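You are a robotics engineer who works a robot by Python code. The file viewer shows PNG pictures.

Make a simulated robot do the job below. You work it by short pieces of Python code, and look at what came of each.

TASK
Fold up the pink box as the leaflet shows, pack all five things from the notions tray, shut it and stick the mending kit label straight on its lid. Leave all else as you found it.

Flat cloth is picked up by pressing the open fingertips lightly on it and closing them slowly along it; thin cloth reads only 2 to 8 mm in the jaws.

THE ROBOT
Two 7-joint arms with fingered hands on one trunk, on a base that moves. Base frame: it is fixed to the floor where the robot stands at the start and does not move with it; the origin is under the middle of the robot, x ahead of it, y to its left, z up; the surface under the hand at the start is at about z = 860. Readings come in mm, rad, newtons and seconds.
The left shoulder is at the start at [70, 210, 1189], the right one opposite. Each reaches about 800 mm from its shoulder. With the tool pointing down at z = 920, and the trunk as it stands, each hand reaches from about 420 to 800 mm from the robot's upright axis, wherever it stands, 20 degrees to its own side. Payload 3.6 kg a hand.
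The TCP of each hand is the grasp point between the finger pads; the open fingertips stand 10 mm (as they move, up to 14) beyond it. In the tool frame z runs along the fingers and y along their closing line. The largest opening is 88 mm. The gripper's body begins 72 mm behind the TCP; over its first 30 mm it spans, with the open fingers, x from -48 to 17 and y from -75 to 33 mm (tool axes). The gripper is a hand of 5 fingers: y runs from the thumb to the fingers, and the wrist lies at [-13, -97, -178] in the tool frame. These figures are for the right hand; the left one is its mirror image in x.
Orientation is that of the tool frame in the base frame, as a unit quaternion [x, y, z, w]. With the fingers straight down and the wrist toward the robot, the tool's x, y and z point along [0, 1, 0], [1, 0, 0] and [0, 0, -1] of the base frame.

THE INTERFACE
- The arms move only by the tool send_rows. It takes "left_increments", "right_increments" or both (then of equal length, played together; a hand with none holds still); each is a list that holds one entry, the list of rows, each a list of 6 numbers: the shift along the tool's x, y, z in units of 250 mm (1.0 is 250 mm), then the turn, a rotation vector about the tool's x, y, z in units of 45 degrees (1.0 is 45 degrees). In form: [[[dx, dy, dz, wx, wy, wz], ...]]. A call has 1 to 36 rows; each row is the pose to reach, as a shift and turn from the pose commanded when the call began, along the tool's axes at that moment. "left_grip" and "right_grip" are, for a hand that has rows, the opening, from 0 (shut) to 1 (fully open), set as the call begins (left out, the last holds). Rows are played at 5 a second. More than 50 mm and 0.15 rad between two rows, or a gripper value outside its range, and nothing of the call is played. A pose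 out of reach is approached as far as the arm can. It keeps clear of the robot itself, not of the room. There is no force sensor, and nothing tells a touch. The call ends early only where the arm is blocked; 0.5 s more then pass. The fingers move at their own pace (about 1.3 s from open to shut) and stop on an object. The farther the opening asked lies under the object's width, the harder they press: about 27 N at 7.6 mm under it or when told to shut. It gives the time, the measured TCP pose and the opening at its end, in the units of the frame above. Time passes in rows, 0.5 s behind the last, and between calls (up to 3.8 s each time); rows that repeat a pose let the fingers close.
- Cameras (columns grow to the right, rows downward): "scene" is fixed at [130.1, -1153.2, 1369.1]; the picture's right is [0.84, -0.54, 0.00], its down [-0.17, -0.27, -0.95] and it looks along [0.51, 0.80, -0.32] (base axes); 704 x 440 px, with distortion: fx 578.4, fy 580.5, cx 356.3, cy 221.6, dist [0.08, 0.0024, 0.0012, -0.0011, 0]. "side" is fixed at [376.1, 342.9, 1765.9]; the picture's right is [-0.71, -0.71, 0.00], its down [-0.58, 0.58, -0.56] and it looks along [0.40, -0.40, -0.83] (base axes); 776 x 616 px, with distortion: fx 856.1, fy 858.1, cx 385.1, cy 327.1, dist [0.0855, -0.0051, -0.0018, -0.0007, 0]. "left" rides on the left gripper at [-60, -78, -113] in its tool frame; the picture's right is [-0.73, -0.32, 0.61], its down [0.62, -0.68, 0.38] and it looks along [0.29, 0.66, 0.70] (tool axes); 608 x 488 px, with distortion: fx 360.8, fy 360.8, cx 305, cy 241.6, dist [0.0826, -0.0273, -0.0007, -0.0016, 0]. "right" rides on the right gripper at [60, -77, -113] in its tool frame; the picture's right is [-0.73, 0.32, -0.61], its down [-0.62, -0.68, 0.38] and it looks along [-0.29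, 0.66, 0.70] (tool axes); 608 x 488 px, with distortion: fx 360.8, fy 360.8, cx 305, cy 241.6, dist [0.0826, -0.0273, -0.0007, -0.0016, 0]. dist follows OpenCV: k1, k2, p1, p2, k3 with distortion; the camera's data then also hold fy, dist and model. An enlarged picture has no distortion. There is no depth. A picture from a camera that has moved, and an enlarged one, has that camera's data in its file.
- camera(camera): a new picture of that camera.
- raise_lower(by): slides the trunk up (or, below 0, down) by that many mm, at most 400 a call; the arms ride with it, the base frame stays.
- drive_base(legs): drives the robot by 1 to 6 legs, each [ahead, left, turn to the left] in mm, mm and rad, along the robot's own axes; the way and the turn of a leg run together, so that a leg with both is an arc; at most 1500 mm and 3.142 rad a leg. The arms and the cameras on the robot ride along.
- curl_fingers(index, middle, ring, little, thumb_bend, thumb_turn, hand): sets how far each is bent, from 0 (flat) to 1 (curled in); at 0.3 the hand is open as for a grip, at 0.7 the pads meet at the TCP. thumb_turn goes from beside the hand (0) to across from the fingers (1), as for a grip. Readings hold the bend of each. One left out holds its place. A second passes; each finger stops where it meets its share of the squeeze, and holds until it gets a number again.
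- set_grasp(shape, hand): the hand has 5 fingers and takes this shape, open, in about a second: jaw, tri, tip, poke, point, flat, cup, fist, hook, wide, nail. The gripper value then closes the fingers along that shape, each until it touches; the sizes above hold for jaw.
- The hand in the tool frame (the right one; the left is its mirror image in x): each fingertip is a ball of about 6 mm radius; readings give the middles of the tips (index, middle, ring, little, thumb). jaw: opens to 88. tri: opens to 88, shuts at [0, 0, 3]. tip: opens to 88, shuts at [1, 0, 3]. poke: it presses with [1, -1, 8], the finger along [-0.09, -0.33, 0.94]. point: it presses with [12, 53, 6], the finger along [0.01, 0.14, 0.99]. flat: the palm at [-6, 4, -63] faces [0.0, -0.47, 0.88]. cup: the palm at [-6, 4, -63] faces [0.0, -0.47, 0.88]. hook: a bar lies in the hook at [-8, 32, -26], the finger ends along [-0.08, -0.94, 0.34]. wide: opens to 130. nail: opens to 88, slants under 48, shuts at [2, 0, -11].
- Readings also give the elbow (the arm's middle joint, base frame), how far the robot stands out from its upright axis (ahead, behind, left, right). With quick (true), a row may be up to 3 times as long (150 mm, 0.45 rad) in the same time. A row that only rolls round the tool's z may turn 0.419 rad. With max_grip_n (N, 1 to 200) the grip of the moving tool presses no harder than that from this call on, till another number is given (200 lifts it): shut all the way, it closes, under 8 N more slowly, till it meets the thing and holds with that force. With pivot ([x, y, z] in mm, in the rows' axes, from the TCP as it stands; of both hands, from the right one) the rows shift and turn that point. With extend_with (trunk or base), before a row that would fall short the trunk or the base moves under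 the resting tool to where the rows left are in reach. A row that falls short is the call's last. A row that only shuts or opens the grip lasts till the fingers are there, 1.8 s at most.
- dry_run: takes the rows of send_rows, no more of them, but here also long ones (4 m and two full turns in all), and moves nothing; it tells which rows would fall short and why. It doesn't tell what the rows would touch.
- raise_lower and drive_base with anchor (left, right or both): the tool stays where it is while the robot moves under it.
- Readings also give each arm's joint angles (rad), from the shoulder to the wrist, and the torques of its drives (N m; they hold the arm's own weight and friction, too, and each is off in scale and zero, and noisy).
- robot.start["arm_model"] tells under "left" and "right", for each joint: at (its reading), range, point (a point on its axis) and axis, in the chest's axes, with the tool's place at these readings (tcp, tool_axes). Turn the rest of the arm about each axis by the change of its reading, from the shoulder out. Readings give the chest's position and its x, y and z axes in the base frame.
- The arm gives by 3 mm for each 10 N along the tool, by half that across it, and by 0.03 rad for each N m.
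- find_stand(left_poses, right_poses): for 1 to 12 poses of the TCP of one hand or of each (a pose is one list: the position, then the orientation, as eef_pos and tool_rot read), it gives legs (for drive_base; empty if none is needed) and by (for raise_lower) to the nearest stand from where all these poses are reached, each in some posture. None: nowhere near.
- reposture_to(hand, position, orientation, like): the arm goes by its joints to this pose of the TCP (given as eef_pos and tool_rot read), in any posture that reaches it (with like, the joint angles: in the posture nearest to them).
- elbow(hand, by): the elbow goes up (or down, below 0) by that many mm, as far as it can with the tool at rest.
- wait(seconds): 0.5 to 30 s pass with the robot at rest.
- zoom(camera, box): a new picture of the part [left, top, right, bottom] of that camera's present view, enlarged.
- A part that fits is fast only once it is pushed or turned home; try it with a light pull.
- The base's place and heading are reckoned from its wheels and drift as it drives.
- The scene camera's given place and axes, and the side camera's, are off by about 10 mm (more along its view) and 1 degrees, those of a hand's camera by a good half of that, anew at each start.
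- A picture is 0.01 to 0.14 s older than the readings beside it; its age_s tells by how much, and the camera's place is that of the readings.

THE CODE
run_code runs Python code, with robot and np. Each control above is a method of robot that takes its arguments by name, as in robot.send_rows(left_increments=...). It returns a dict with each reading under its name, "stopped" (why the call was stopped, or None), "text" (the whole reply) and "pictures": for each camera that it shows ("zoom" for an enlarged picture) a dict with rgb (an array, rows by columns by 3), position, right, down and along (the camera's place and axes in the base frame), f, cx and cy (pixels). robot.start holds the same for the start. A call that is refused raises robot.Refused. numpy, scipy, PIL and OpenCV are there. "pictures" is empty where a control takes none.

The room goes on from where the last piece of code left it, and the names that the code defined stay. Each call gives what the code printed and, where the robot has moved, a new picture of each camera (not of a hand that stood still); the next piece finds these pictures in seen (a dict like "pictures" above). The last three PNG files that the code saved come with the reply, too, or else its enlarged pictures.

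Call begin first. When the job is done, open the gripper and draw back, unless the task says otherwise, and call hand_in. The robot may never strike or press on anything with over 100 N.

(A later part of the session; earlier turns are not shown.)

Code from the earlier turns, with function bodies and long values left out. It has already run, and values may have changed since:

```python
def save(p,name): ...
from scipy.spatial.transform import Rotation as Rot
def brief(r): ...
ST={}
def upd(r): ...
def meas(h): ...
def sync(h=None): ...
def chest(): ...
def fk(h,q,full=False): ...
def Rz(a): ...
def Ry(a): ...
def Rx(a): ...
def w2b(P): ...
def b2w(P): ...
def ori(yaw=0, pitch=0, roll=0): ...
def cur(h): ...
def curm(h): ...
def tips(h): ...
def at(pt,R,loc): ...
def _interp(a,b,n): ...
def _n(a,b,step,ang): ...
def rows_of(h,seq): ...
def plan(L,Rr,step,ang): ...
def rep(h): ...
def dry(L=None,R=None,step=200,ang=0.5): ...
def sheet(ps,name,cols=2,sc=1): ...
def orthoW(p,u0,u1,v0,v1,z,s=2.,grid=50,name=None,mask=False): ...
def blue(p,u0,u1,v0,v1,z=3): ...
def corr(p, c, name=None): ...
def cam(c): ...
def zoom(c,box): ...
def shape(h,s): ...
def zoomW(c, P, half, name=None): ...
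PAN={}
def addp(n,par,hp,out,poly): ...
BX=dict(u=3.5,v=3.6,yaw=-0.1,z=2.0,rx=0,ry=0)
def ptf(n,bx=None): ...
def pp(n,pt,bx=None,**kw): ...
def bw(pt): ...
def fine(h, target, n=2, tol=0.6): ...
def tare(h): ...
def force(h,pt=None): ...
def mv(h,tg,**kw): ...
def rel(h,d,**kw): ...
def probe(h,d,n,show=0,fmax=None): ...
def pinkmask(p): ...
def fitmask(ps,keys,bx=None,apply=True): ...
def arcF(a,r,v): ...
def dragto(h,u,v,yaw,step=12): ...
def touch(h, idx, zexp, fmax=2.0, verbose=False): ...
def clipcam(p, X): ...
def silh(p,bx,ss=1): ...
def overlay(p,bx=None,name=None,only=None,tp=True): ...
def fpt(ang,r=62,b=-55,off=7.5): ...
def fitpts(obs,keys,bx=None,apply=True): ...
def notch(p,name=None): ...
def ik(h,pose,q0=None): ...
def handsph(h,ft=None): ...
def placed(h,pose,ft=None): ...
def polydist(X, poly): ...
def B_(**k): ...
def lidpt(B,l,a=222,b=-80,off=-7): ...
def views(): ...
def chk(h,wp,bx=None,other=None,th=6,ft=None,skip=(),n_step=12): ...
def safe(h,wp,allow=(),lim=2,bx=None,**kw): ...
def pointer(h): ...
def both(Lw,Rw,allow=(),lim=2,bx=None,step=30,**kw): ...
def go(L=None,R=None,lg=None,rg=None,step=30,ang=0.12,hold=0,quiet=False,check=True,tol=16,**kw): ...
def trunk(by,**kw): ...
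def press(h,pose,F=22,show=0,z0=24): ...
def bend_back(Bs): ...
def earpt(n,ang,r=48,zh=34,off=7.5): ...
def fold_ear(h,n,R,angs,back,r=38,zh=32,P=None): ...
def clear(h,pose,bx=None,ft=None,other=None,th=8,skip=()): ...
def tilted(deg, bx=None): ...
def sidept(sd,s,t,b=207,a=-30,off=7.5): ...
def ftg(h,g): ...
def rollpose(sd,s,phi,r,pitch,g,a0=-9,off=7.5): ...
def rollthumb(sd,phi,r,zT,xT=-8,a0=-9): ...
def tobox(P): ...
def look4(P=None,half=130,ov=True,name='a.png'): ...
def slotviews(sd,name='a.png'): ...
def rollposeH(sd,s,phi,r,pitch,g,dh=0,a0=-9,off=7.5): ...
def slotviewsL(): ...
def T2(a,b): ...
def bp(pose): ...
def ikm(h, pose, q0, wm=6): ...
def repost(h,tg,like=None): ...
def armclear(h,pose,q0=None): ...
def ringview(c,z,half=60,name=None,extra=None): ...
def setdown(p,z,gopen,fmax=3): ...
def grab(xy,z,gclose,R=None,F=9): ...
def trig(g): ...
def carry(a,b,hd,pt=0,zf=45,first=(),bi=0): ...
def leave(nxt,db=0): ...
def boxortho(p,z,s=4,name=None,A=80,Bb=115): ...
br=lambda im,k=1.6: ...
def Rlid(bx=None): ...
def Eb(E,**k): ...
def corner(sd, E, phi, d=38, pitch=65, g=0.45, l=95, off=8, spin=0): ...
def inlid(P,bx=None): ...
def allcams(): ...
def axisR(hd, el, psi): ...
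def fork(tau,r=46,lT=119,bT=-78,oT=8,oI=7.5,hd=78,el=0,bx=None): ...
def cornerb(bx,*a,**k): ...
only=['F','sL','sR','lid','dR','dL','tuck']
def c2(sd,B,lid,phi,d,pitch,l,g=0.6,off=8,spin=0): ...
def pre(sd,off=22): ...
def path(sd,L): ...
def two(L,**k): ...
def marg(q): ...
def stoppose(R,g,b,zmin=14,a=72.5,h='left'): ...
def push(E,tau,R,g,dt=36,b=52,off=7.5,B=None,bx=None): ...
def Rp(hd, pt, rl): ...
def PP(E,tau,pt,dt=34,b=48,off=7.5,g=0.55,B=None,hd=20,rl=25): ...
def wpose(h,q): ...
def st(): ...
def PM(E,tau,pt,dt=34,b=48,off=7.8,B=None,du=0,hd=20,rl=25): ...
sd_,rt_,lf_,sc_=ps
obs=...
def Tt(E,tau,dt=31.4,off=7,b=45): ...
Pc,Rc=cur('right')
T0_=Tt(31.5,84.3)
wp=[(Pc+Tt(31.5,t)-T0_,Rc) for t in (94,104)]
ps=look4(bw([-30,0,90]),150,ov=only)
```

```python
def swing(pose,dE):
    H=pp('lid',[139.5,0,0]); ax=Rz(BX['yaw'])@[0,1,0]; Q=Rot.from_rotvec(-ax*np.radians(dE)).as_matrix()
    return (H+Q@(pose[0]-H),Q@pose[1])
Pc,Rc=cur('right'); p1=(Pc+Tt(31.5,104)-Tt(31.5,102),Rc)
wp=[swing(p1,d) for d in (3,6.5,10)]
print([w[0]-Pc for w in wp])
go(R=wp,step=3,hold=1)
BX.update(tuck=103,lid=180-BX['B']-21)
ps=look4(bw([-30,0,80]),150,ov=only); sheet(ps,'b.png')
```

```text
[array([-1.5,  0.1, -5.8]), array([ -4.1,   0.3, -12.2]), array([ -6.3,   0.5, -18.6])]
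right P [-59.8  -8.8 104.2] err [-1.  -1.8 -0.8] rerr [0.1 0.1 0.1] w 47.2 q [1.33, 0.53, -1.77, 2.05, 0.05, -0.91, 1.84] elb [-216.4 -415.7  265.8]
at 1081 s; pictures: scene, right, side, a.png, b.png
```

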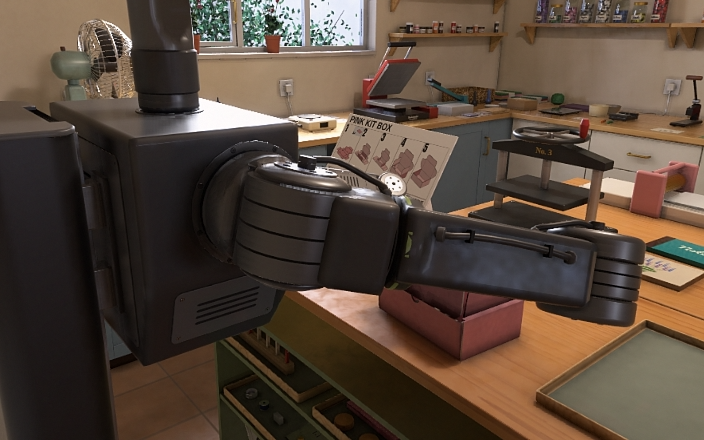

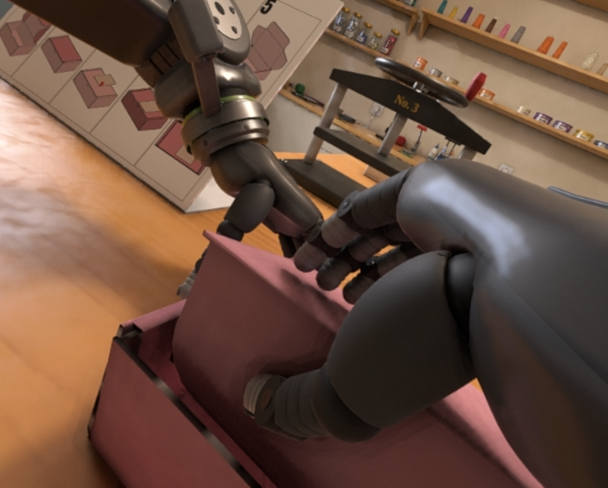

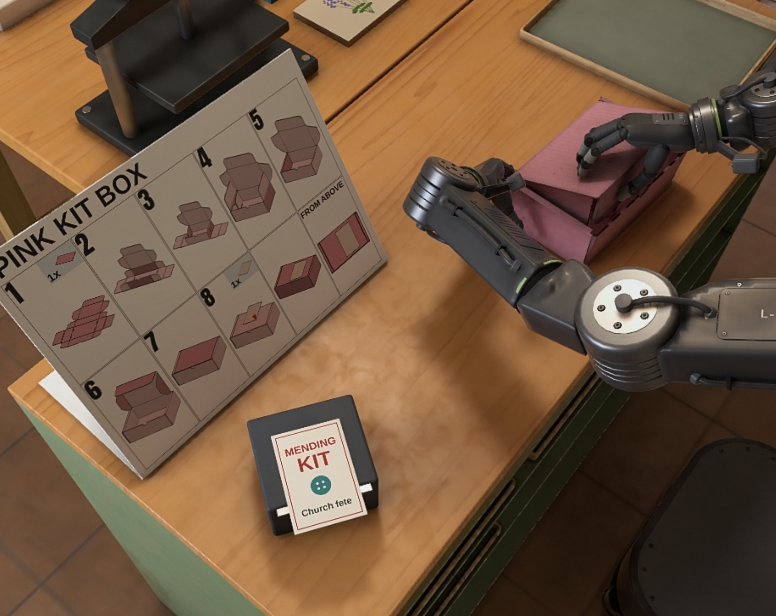

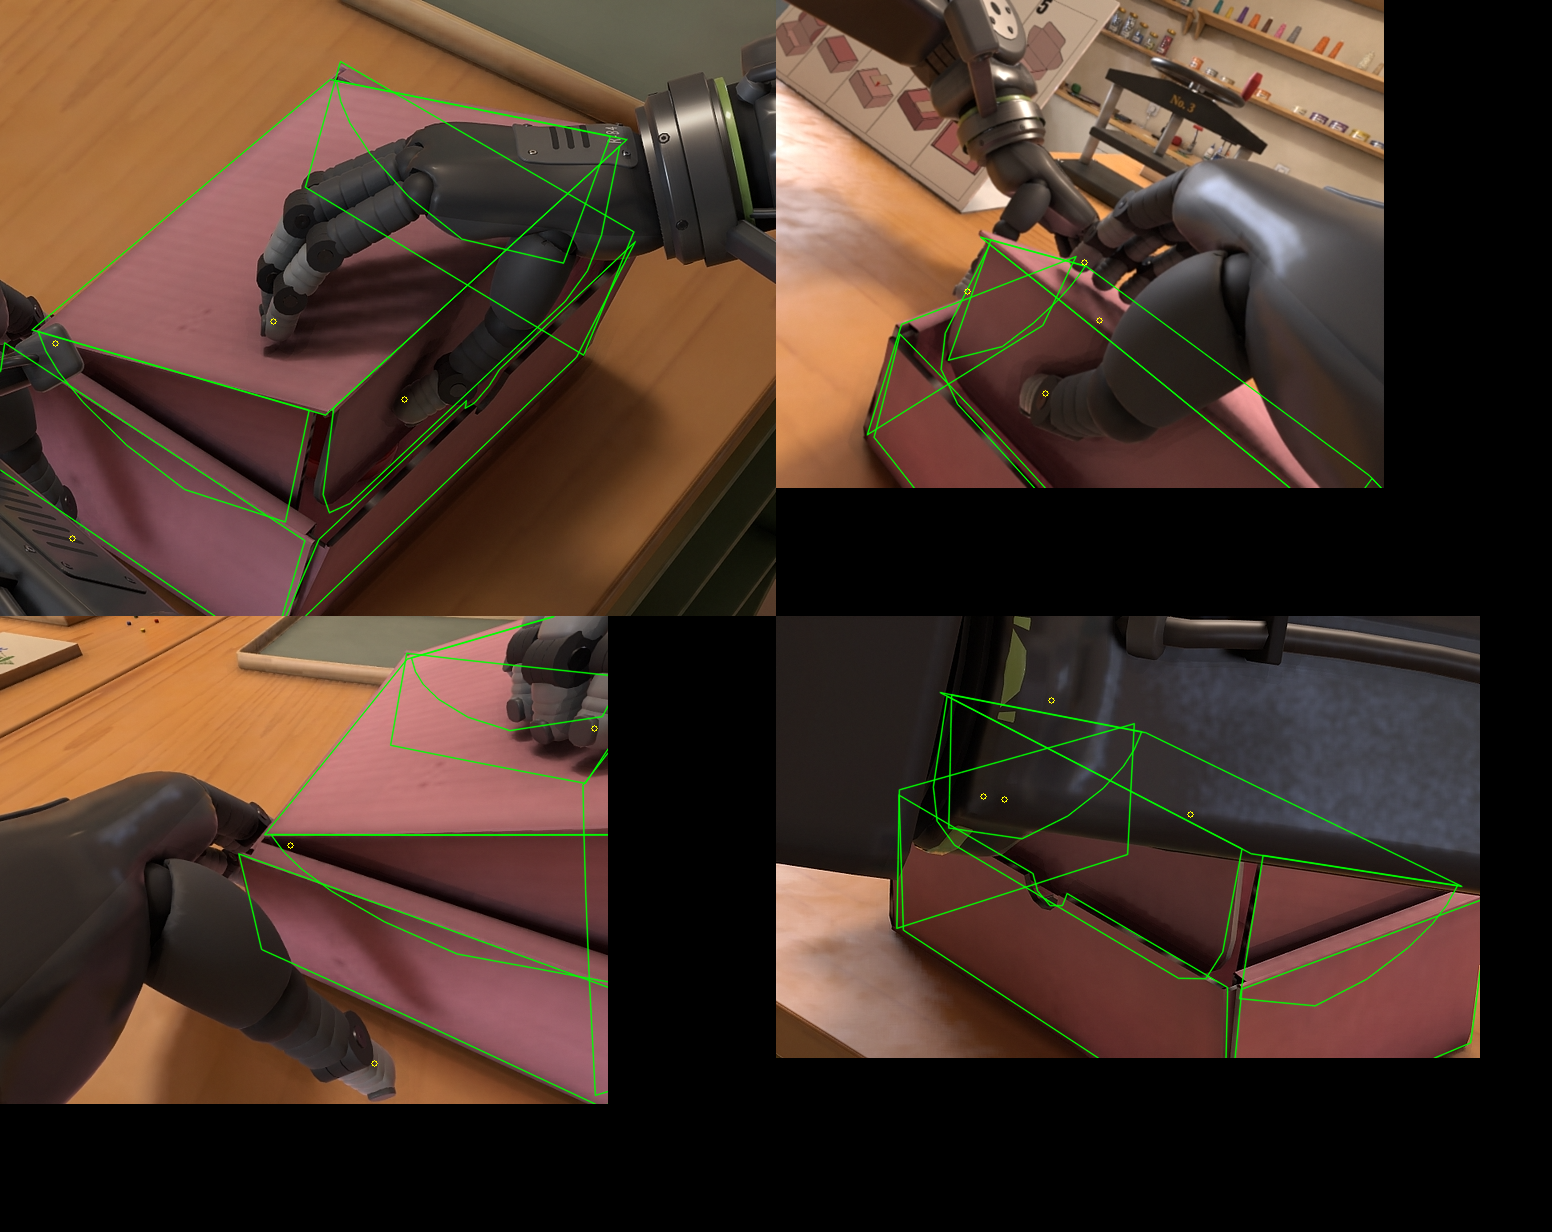

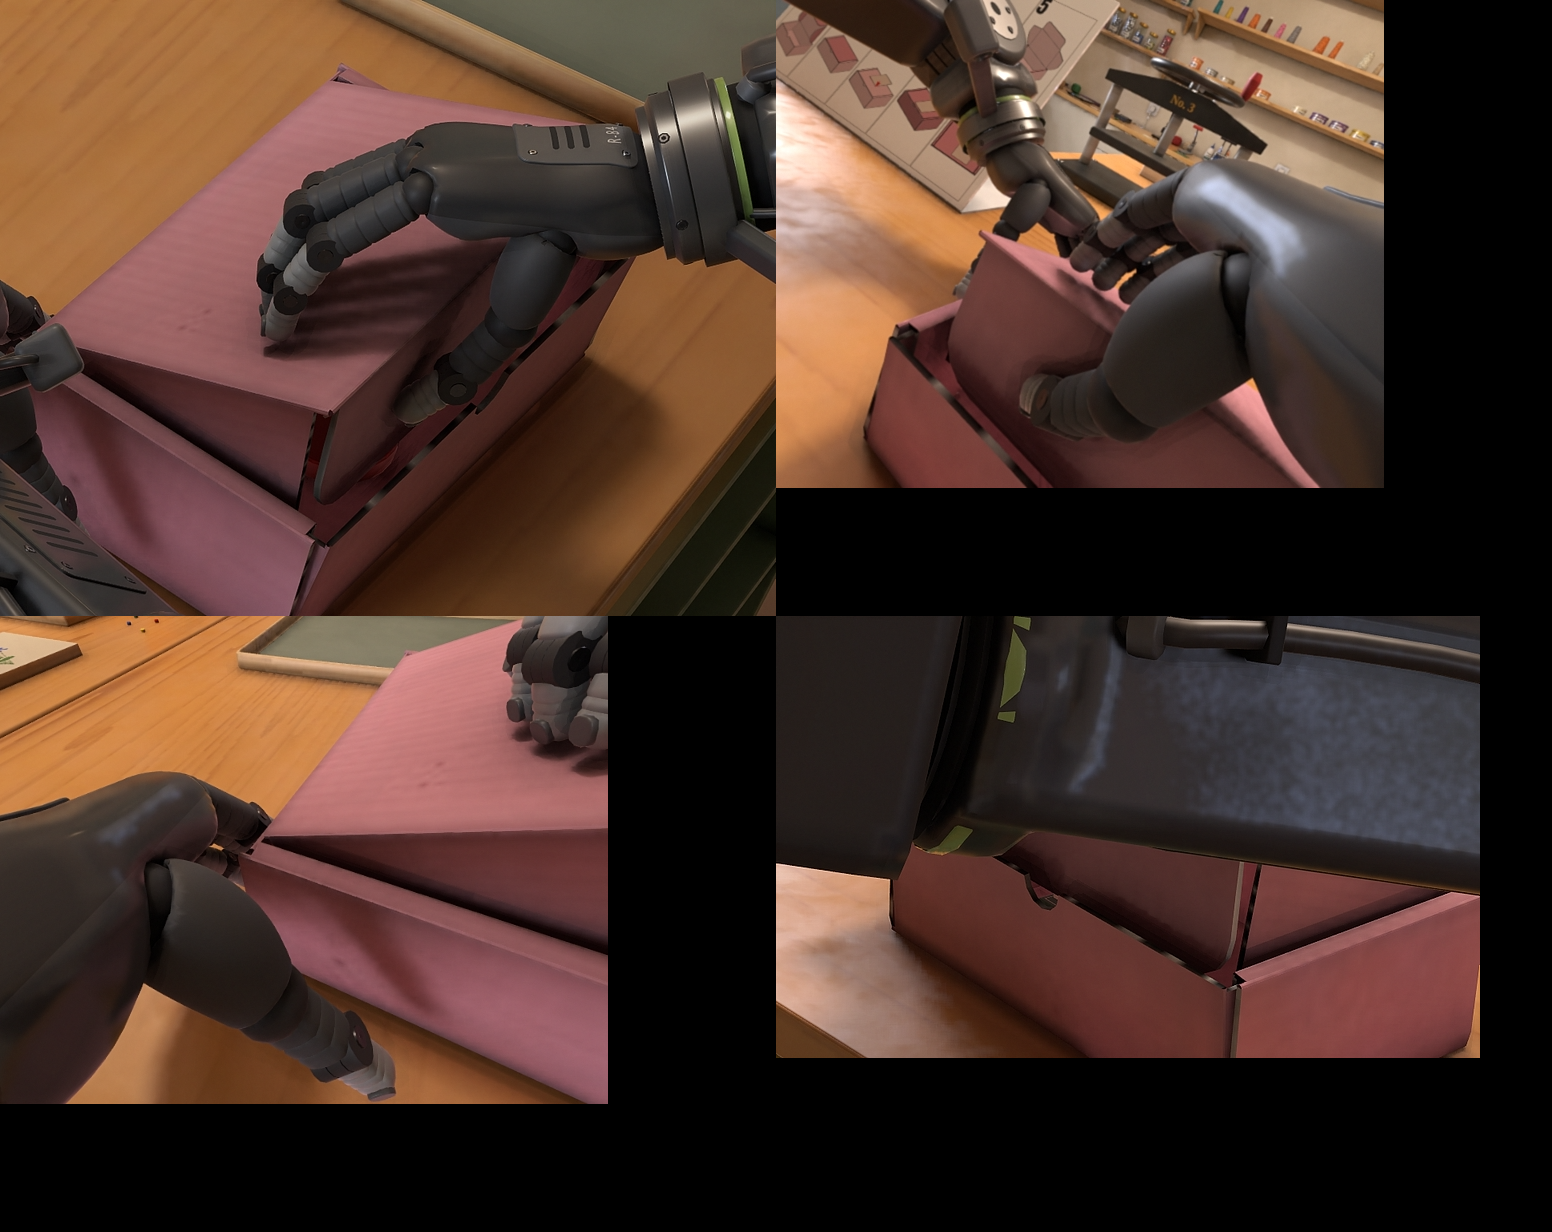

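```python
Pc,Rc=cur('right'); Fm=np.array(ST['right_fingertips'][1],float); Fw=Pc+Rc@Fm
print(inlid(Fw),tobox(Fw))
ax=Rz(BX['yaw'])@[0,1,0]
def rotR(R,d): return Rot.from_rotvec(ax*np.radians(d)).as_matrix()@R
wp=[at(Fw+[-1,0,-3],Rc,Fm),at(Fw+[-2,0,-5],rotR(Rc,12),Fm),at(Fw+[-3,0,-8],rotR(Rc,26),Fm),at(Fw+[-6,0,-20],rotR(Rc,30),Fm)]
for w in wp: print(tobox(w[0]+w[1]@np.array(ST['right_fingertips'][4])),tobox(w[0]+w[1]@Fm))
go(R=wp,step=4,ang=0.06,hold=1)
BX.update(tuck=95,lid=180-BX['B']-9)
ps=look4(bw([-30,0,80]),150,ov=only); sheet(ps,'b.png'); print(tobox(tips('right')))
```

```text
[85.2 61.6  9.8] [ -9.2  61.6 111.7]
[-64.7  45.5  87.3] [-10.2  61.5 108.7]
[-68.9  45.4  97.1] [-11.2  61.4 106.7]
[-70.5  45.3 108.4] [-12.2  61.3 103.7]
[-73.1  45.1 100.4] [-15.2  61.1  91.7]
right P [-64.3  -8.5 101.7] err [-0.3 -1.4  0.6] rerr [-0.  -0.2  0.1] w 47.3 q [1.53, 0.5, -1.84, 1.88, 0.85, -0.64, 1.67] elb [-204.2 -409.   326.7]
[[-19.   69.5 101.1]
 [-15.   57.8  92.8]
 [-10.5  45.5  89.1]
 [ -3.1  30.4  89.7]
 [-73.2  43.6 100.9]]
at 1085 s; pictures: scene, right, side, a.png, b.png
```

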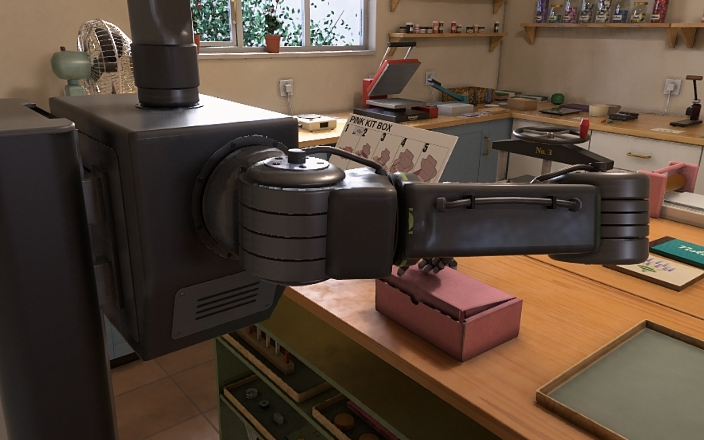

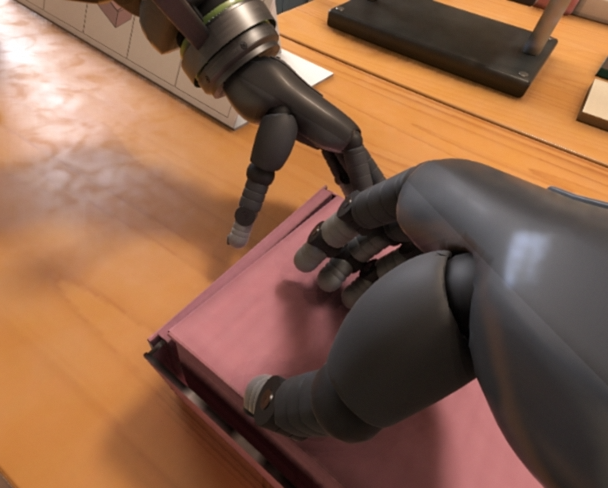

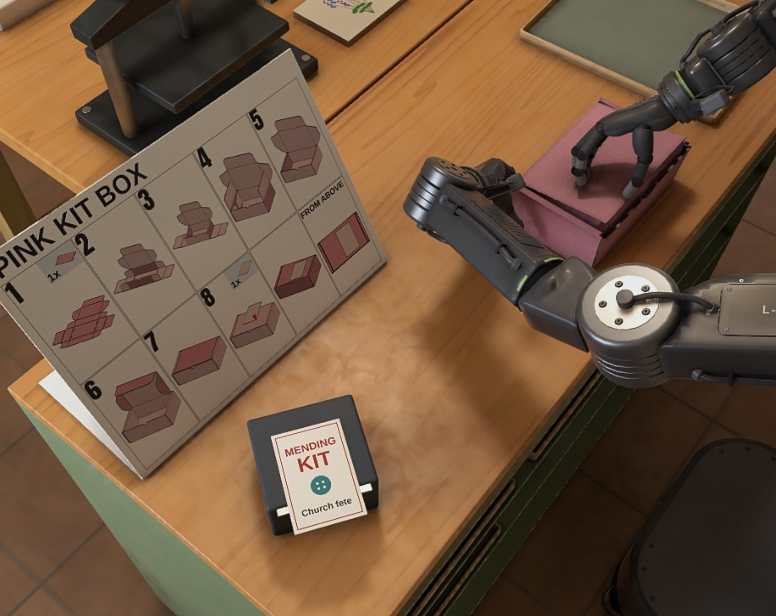

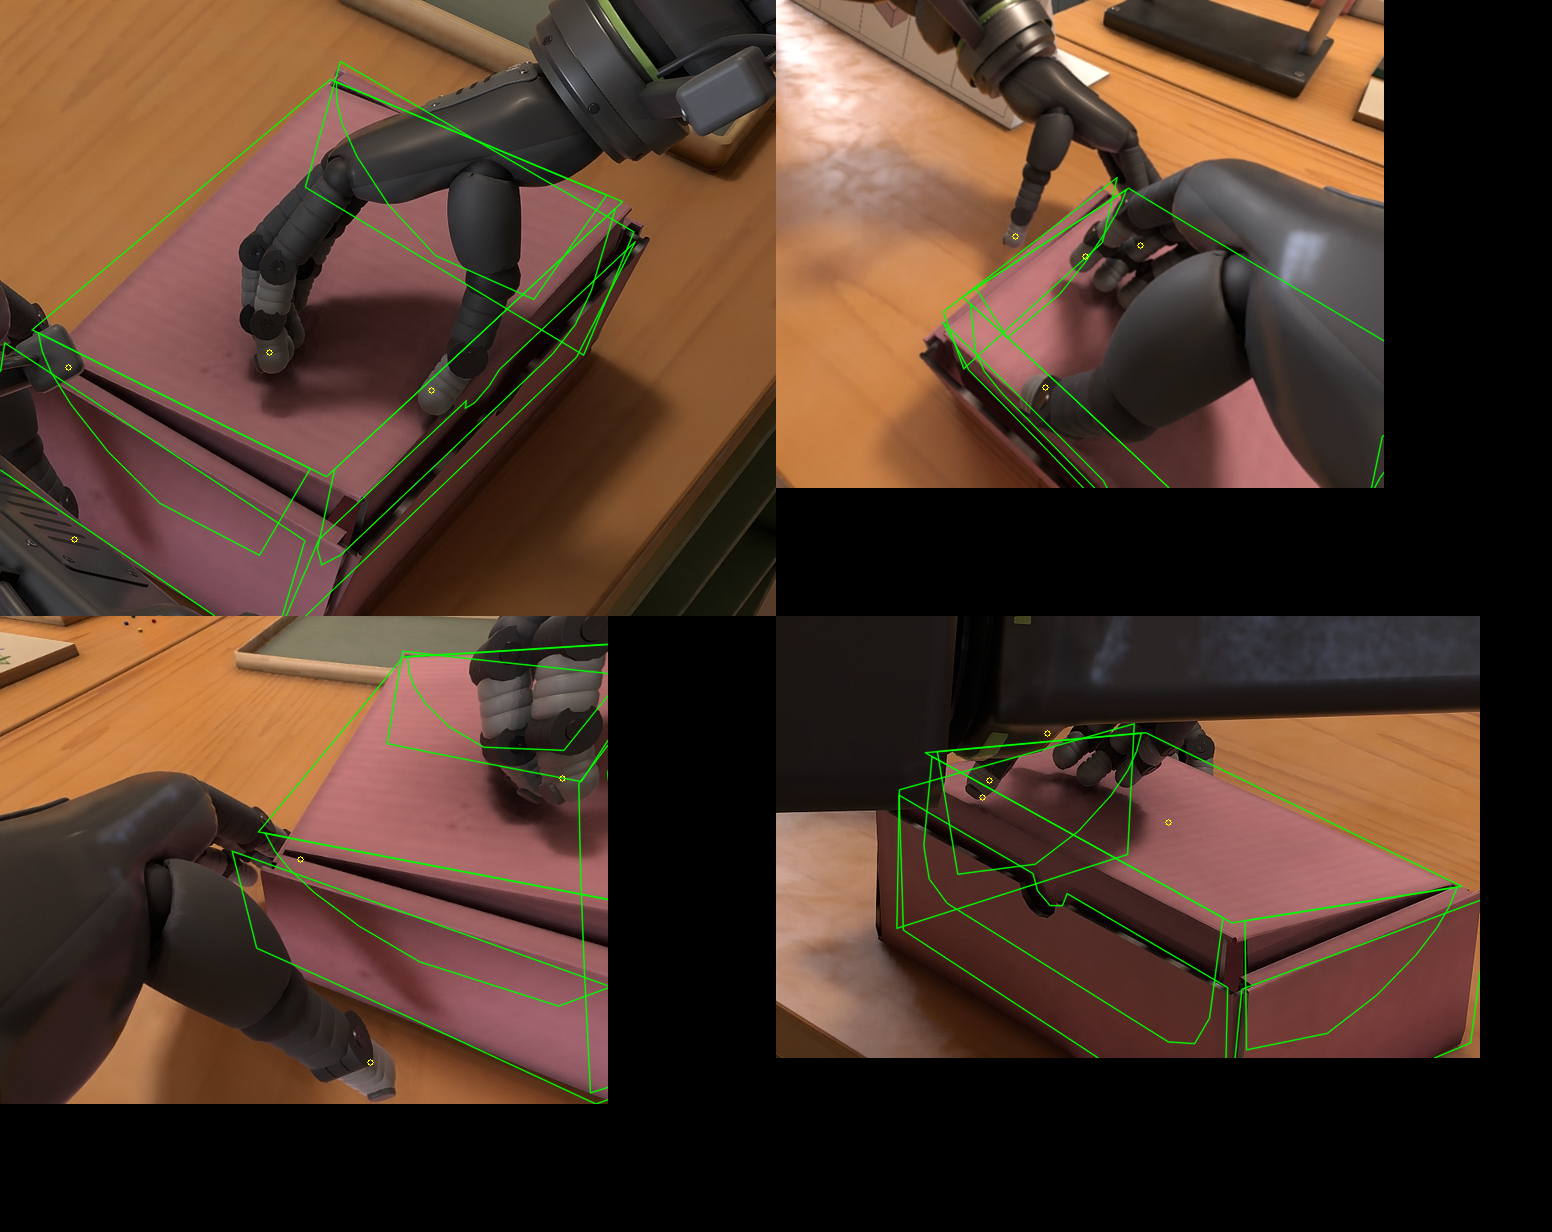

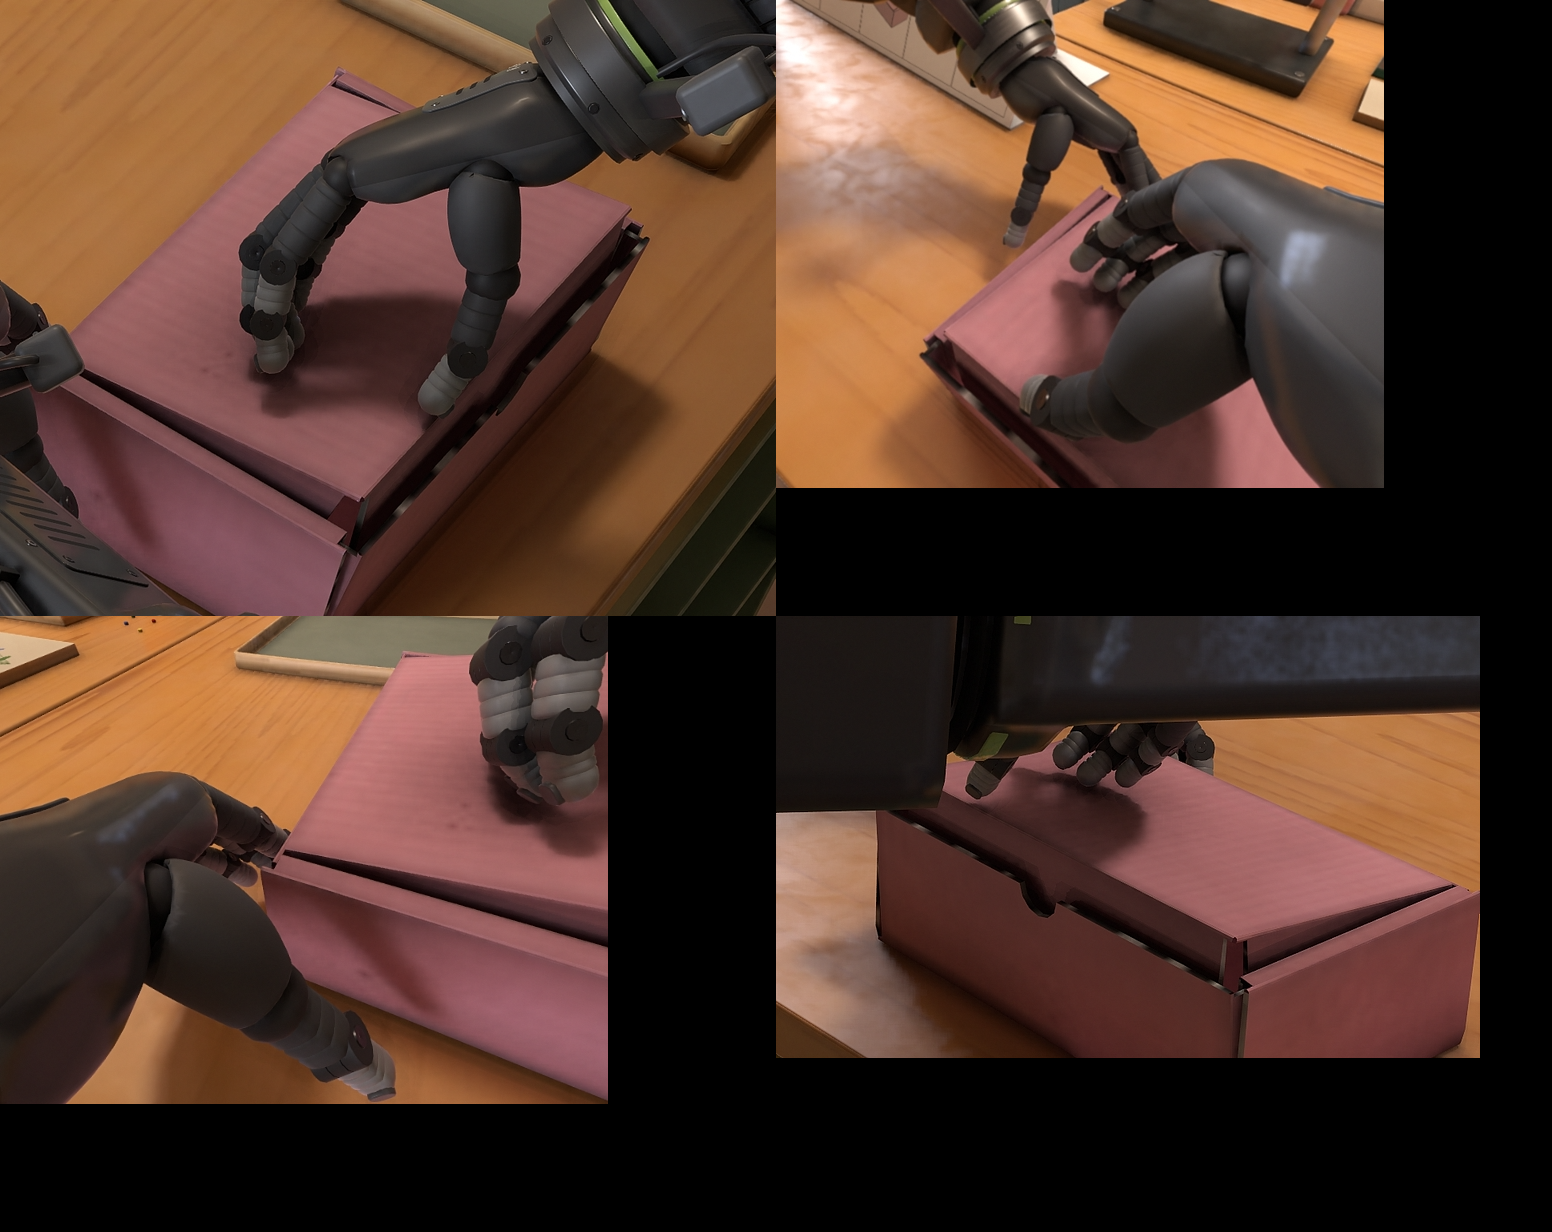

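```python
tare('right')
for k in range(4):
    rel('right',[0,0,-3],quiet=True,hold=1); f=force('right'); print(f,tips('right')[2])
    if f[2]>8: break
BX.update(u=-33,v=-66,yaw=-2,tuck=90,lid=180-BX['B'])
ps=look4(bw([-10,0,60]),160,ov=only); sheet(ps,'b.png'); print(tobox(tips('right')))
```

```text
[-0.2 -1.1  2.4] [-28.2 -18.3  85.2]
[-0.3 -1.7  2.2] [-29.7 -18.4  83.9]
[ 0.7 -1.8  1.2] [-29.6 -17.7  79.2]
[ 0.3 -0.9  3. ] [-31.2 -18.1  77.5]
[[ -7.   71.8  90. ]
 [ -3.5  59.9  81.7]
 [  0.1  47.9  77.5]
 [  7.1  32.   78.6]
 [-62.3  48.5  89.6]]
at 1087 s; pictures: scene, right, side, a.png, b.png
```

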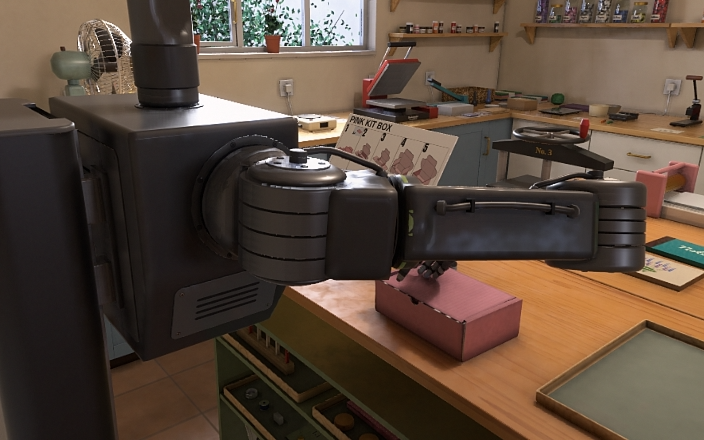

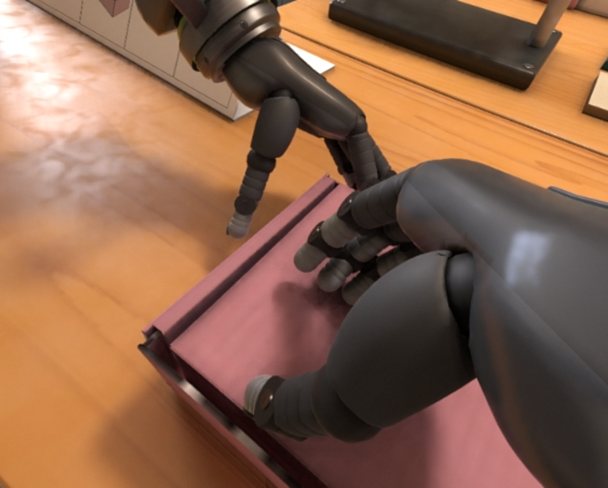

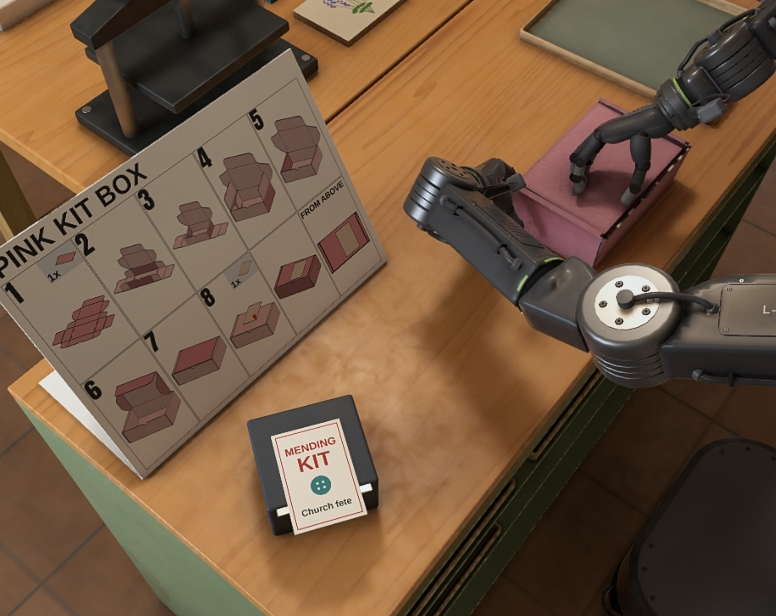

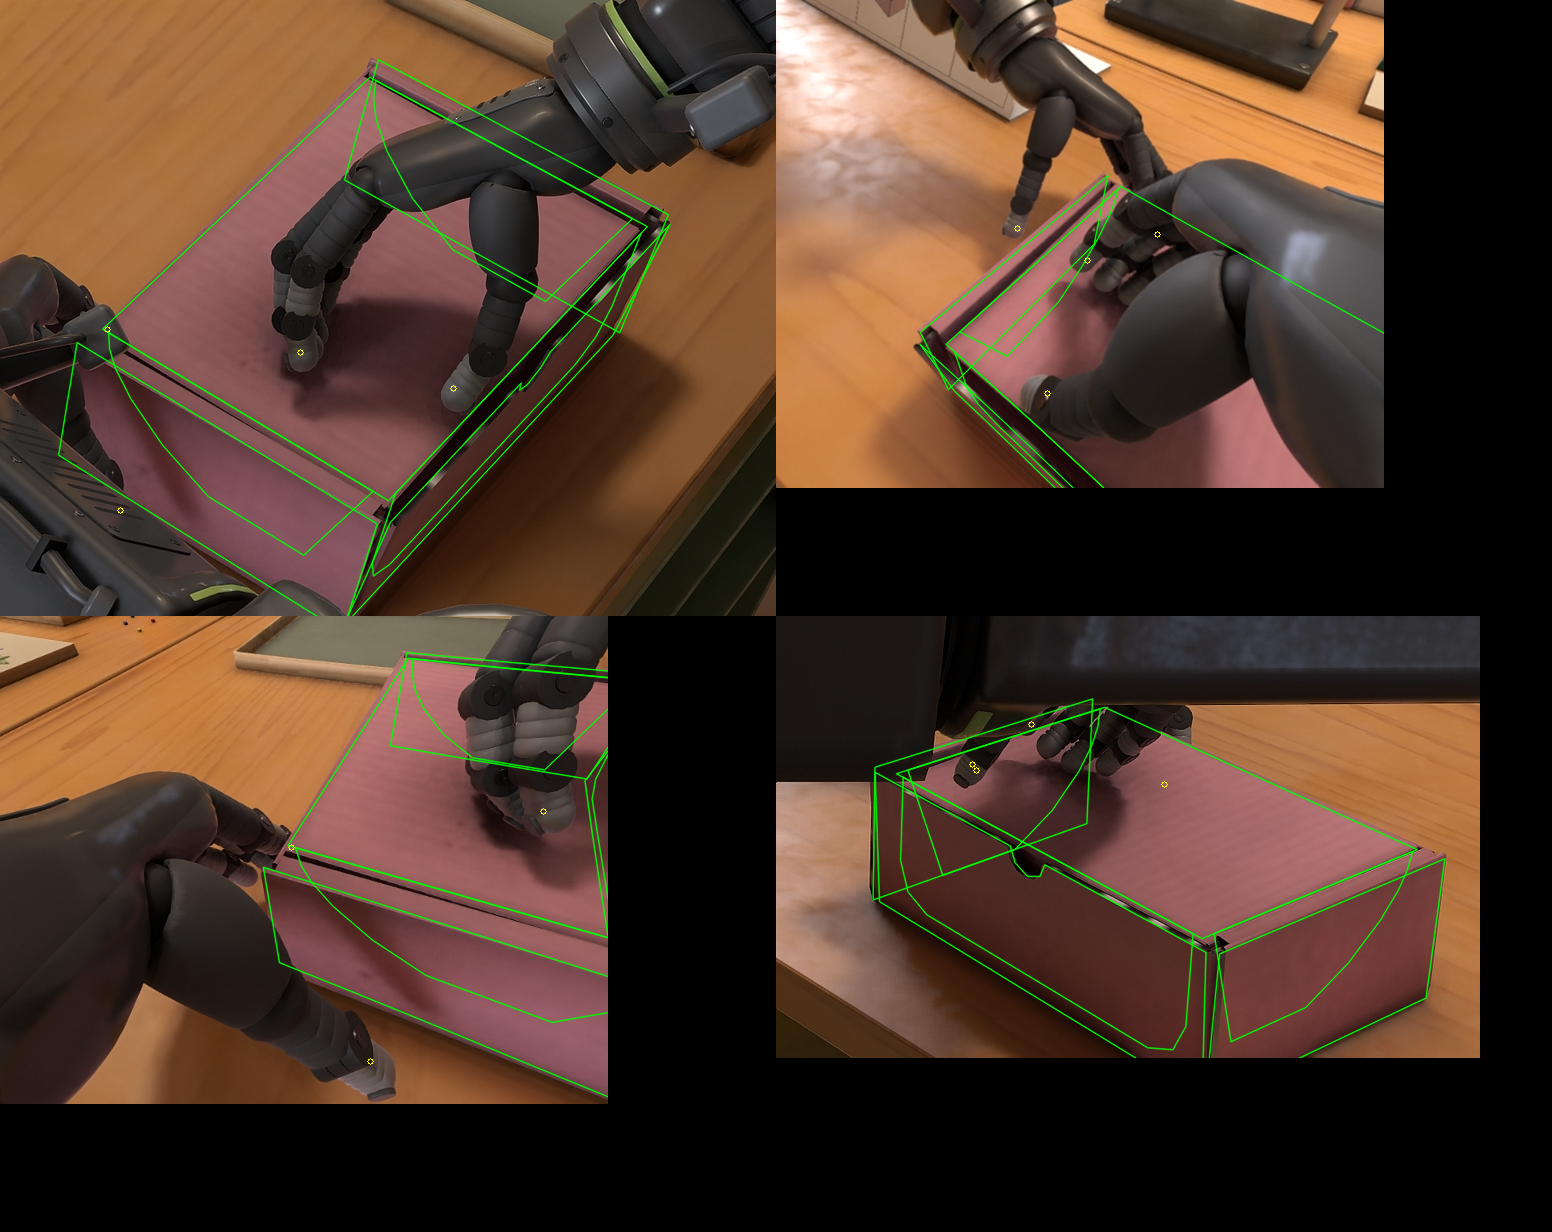

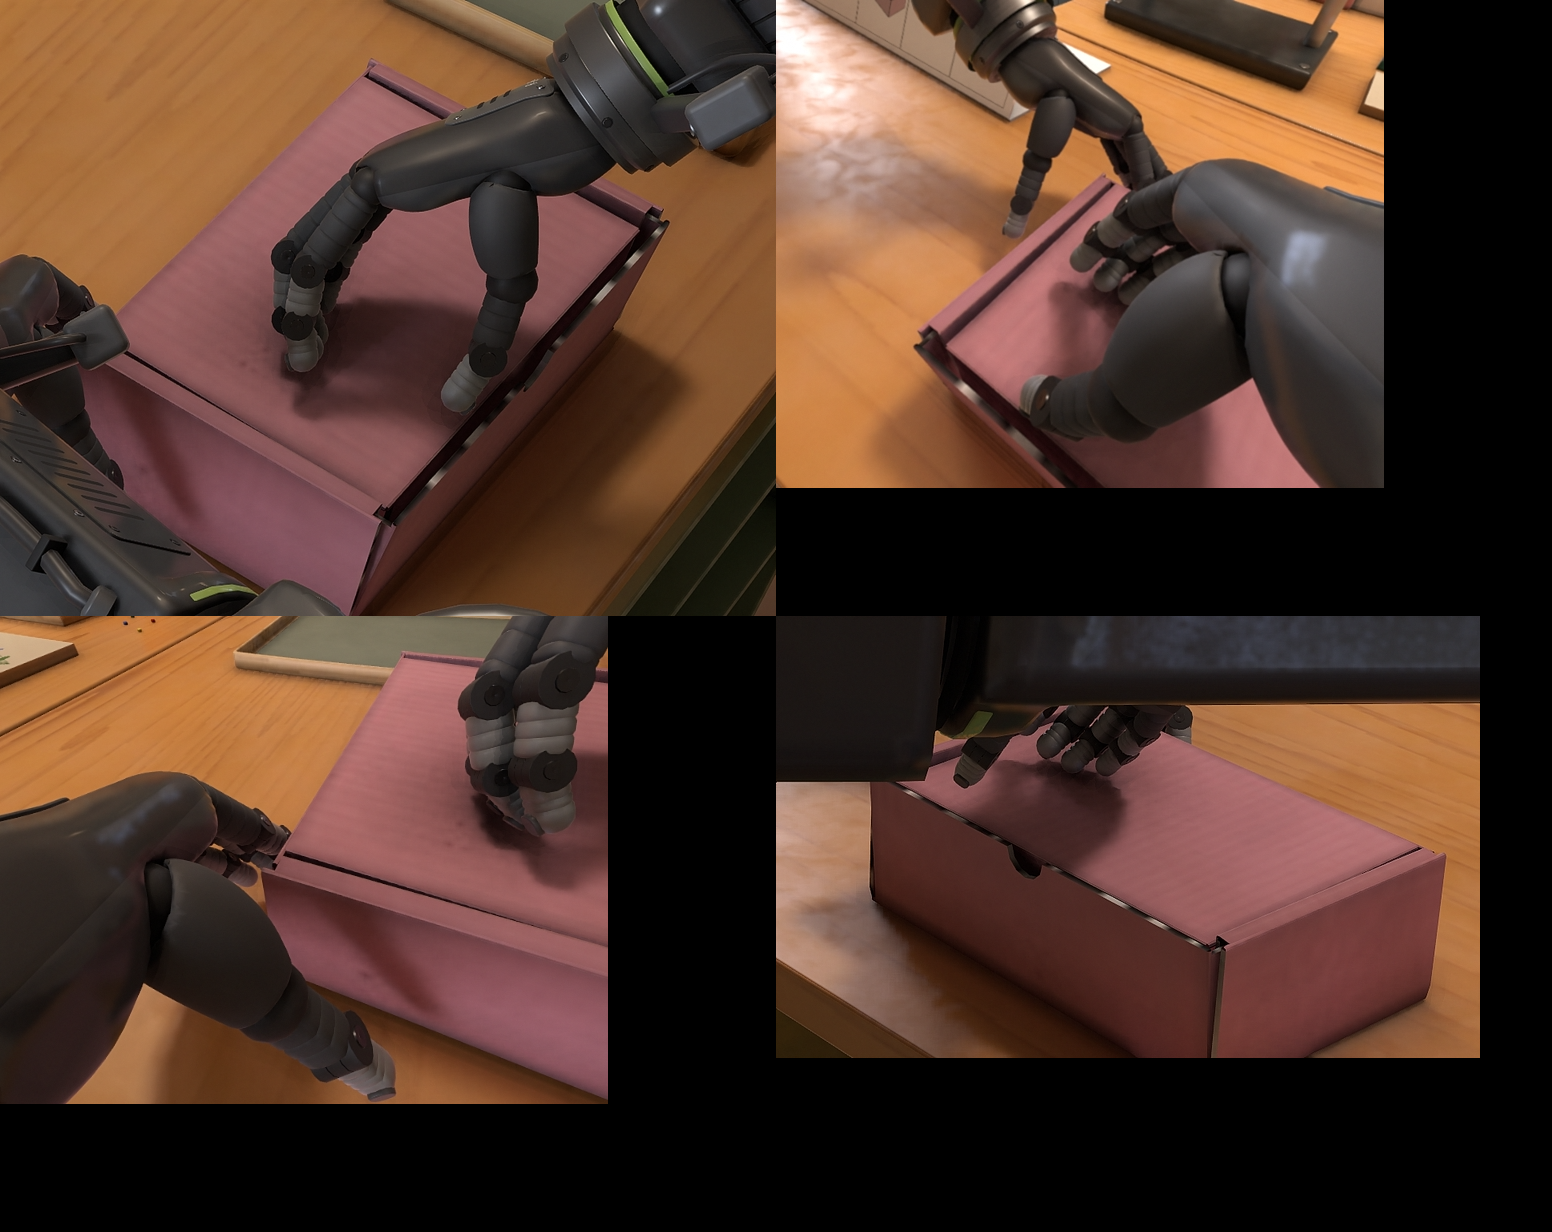

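```python
for k in range(4):
    rel('right',[0,0,-1.5],quiet=True,hold=1); f=force('right'); print(f,tips('right')[2])
    if f[2]>6.5: break
pz=zoomW('side',bw([-10,0,60]),160)
robot.wait(seconds=20.0)
rel('right',[0,0,8],quiet=True,hold=1); rel('right',[-10,-20,60],quiet=True,hold=1)
robot.wait(seconds=3.0)
ps=look4(bw([-10,0,60]),160,ov=False); save(pz,'b.png')
```

```text
[ 0.5 -0.8  6.3] [-30.2 -16.3  76.4]
[0.6 0.6 7.9] [-29.2 -17.9  75.6]
at 1114 s; pictures: scene, right, side, a.png, b.png
```

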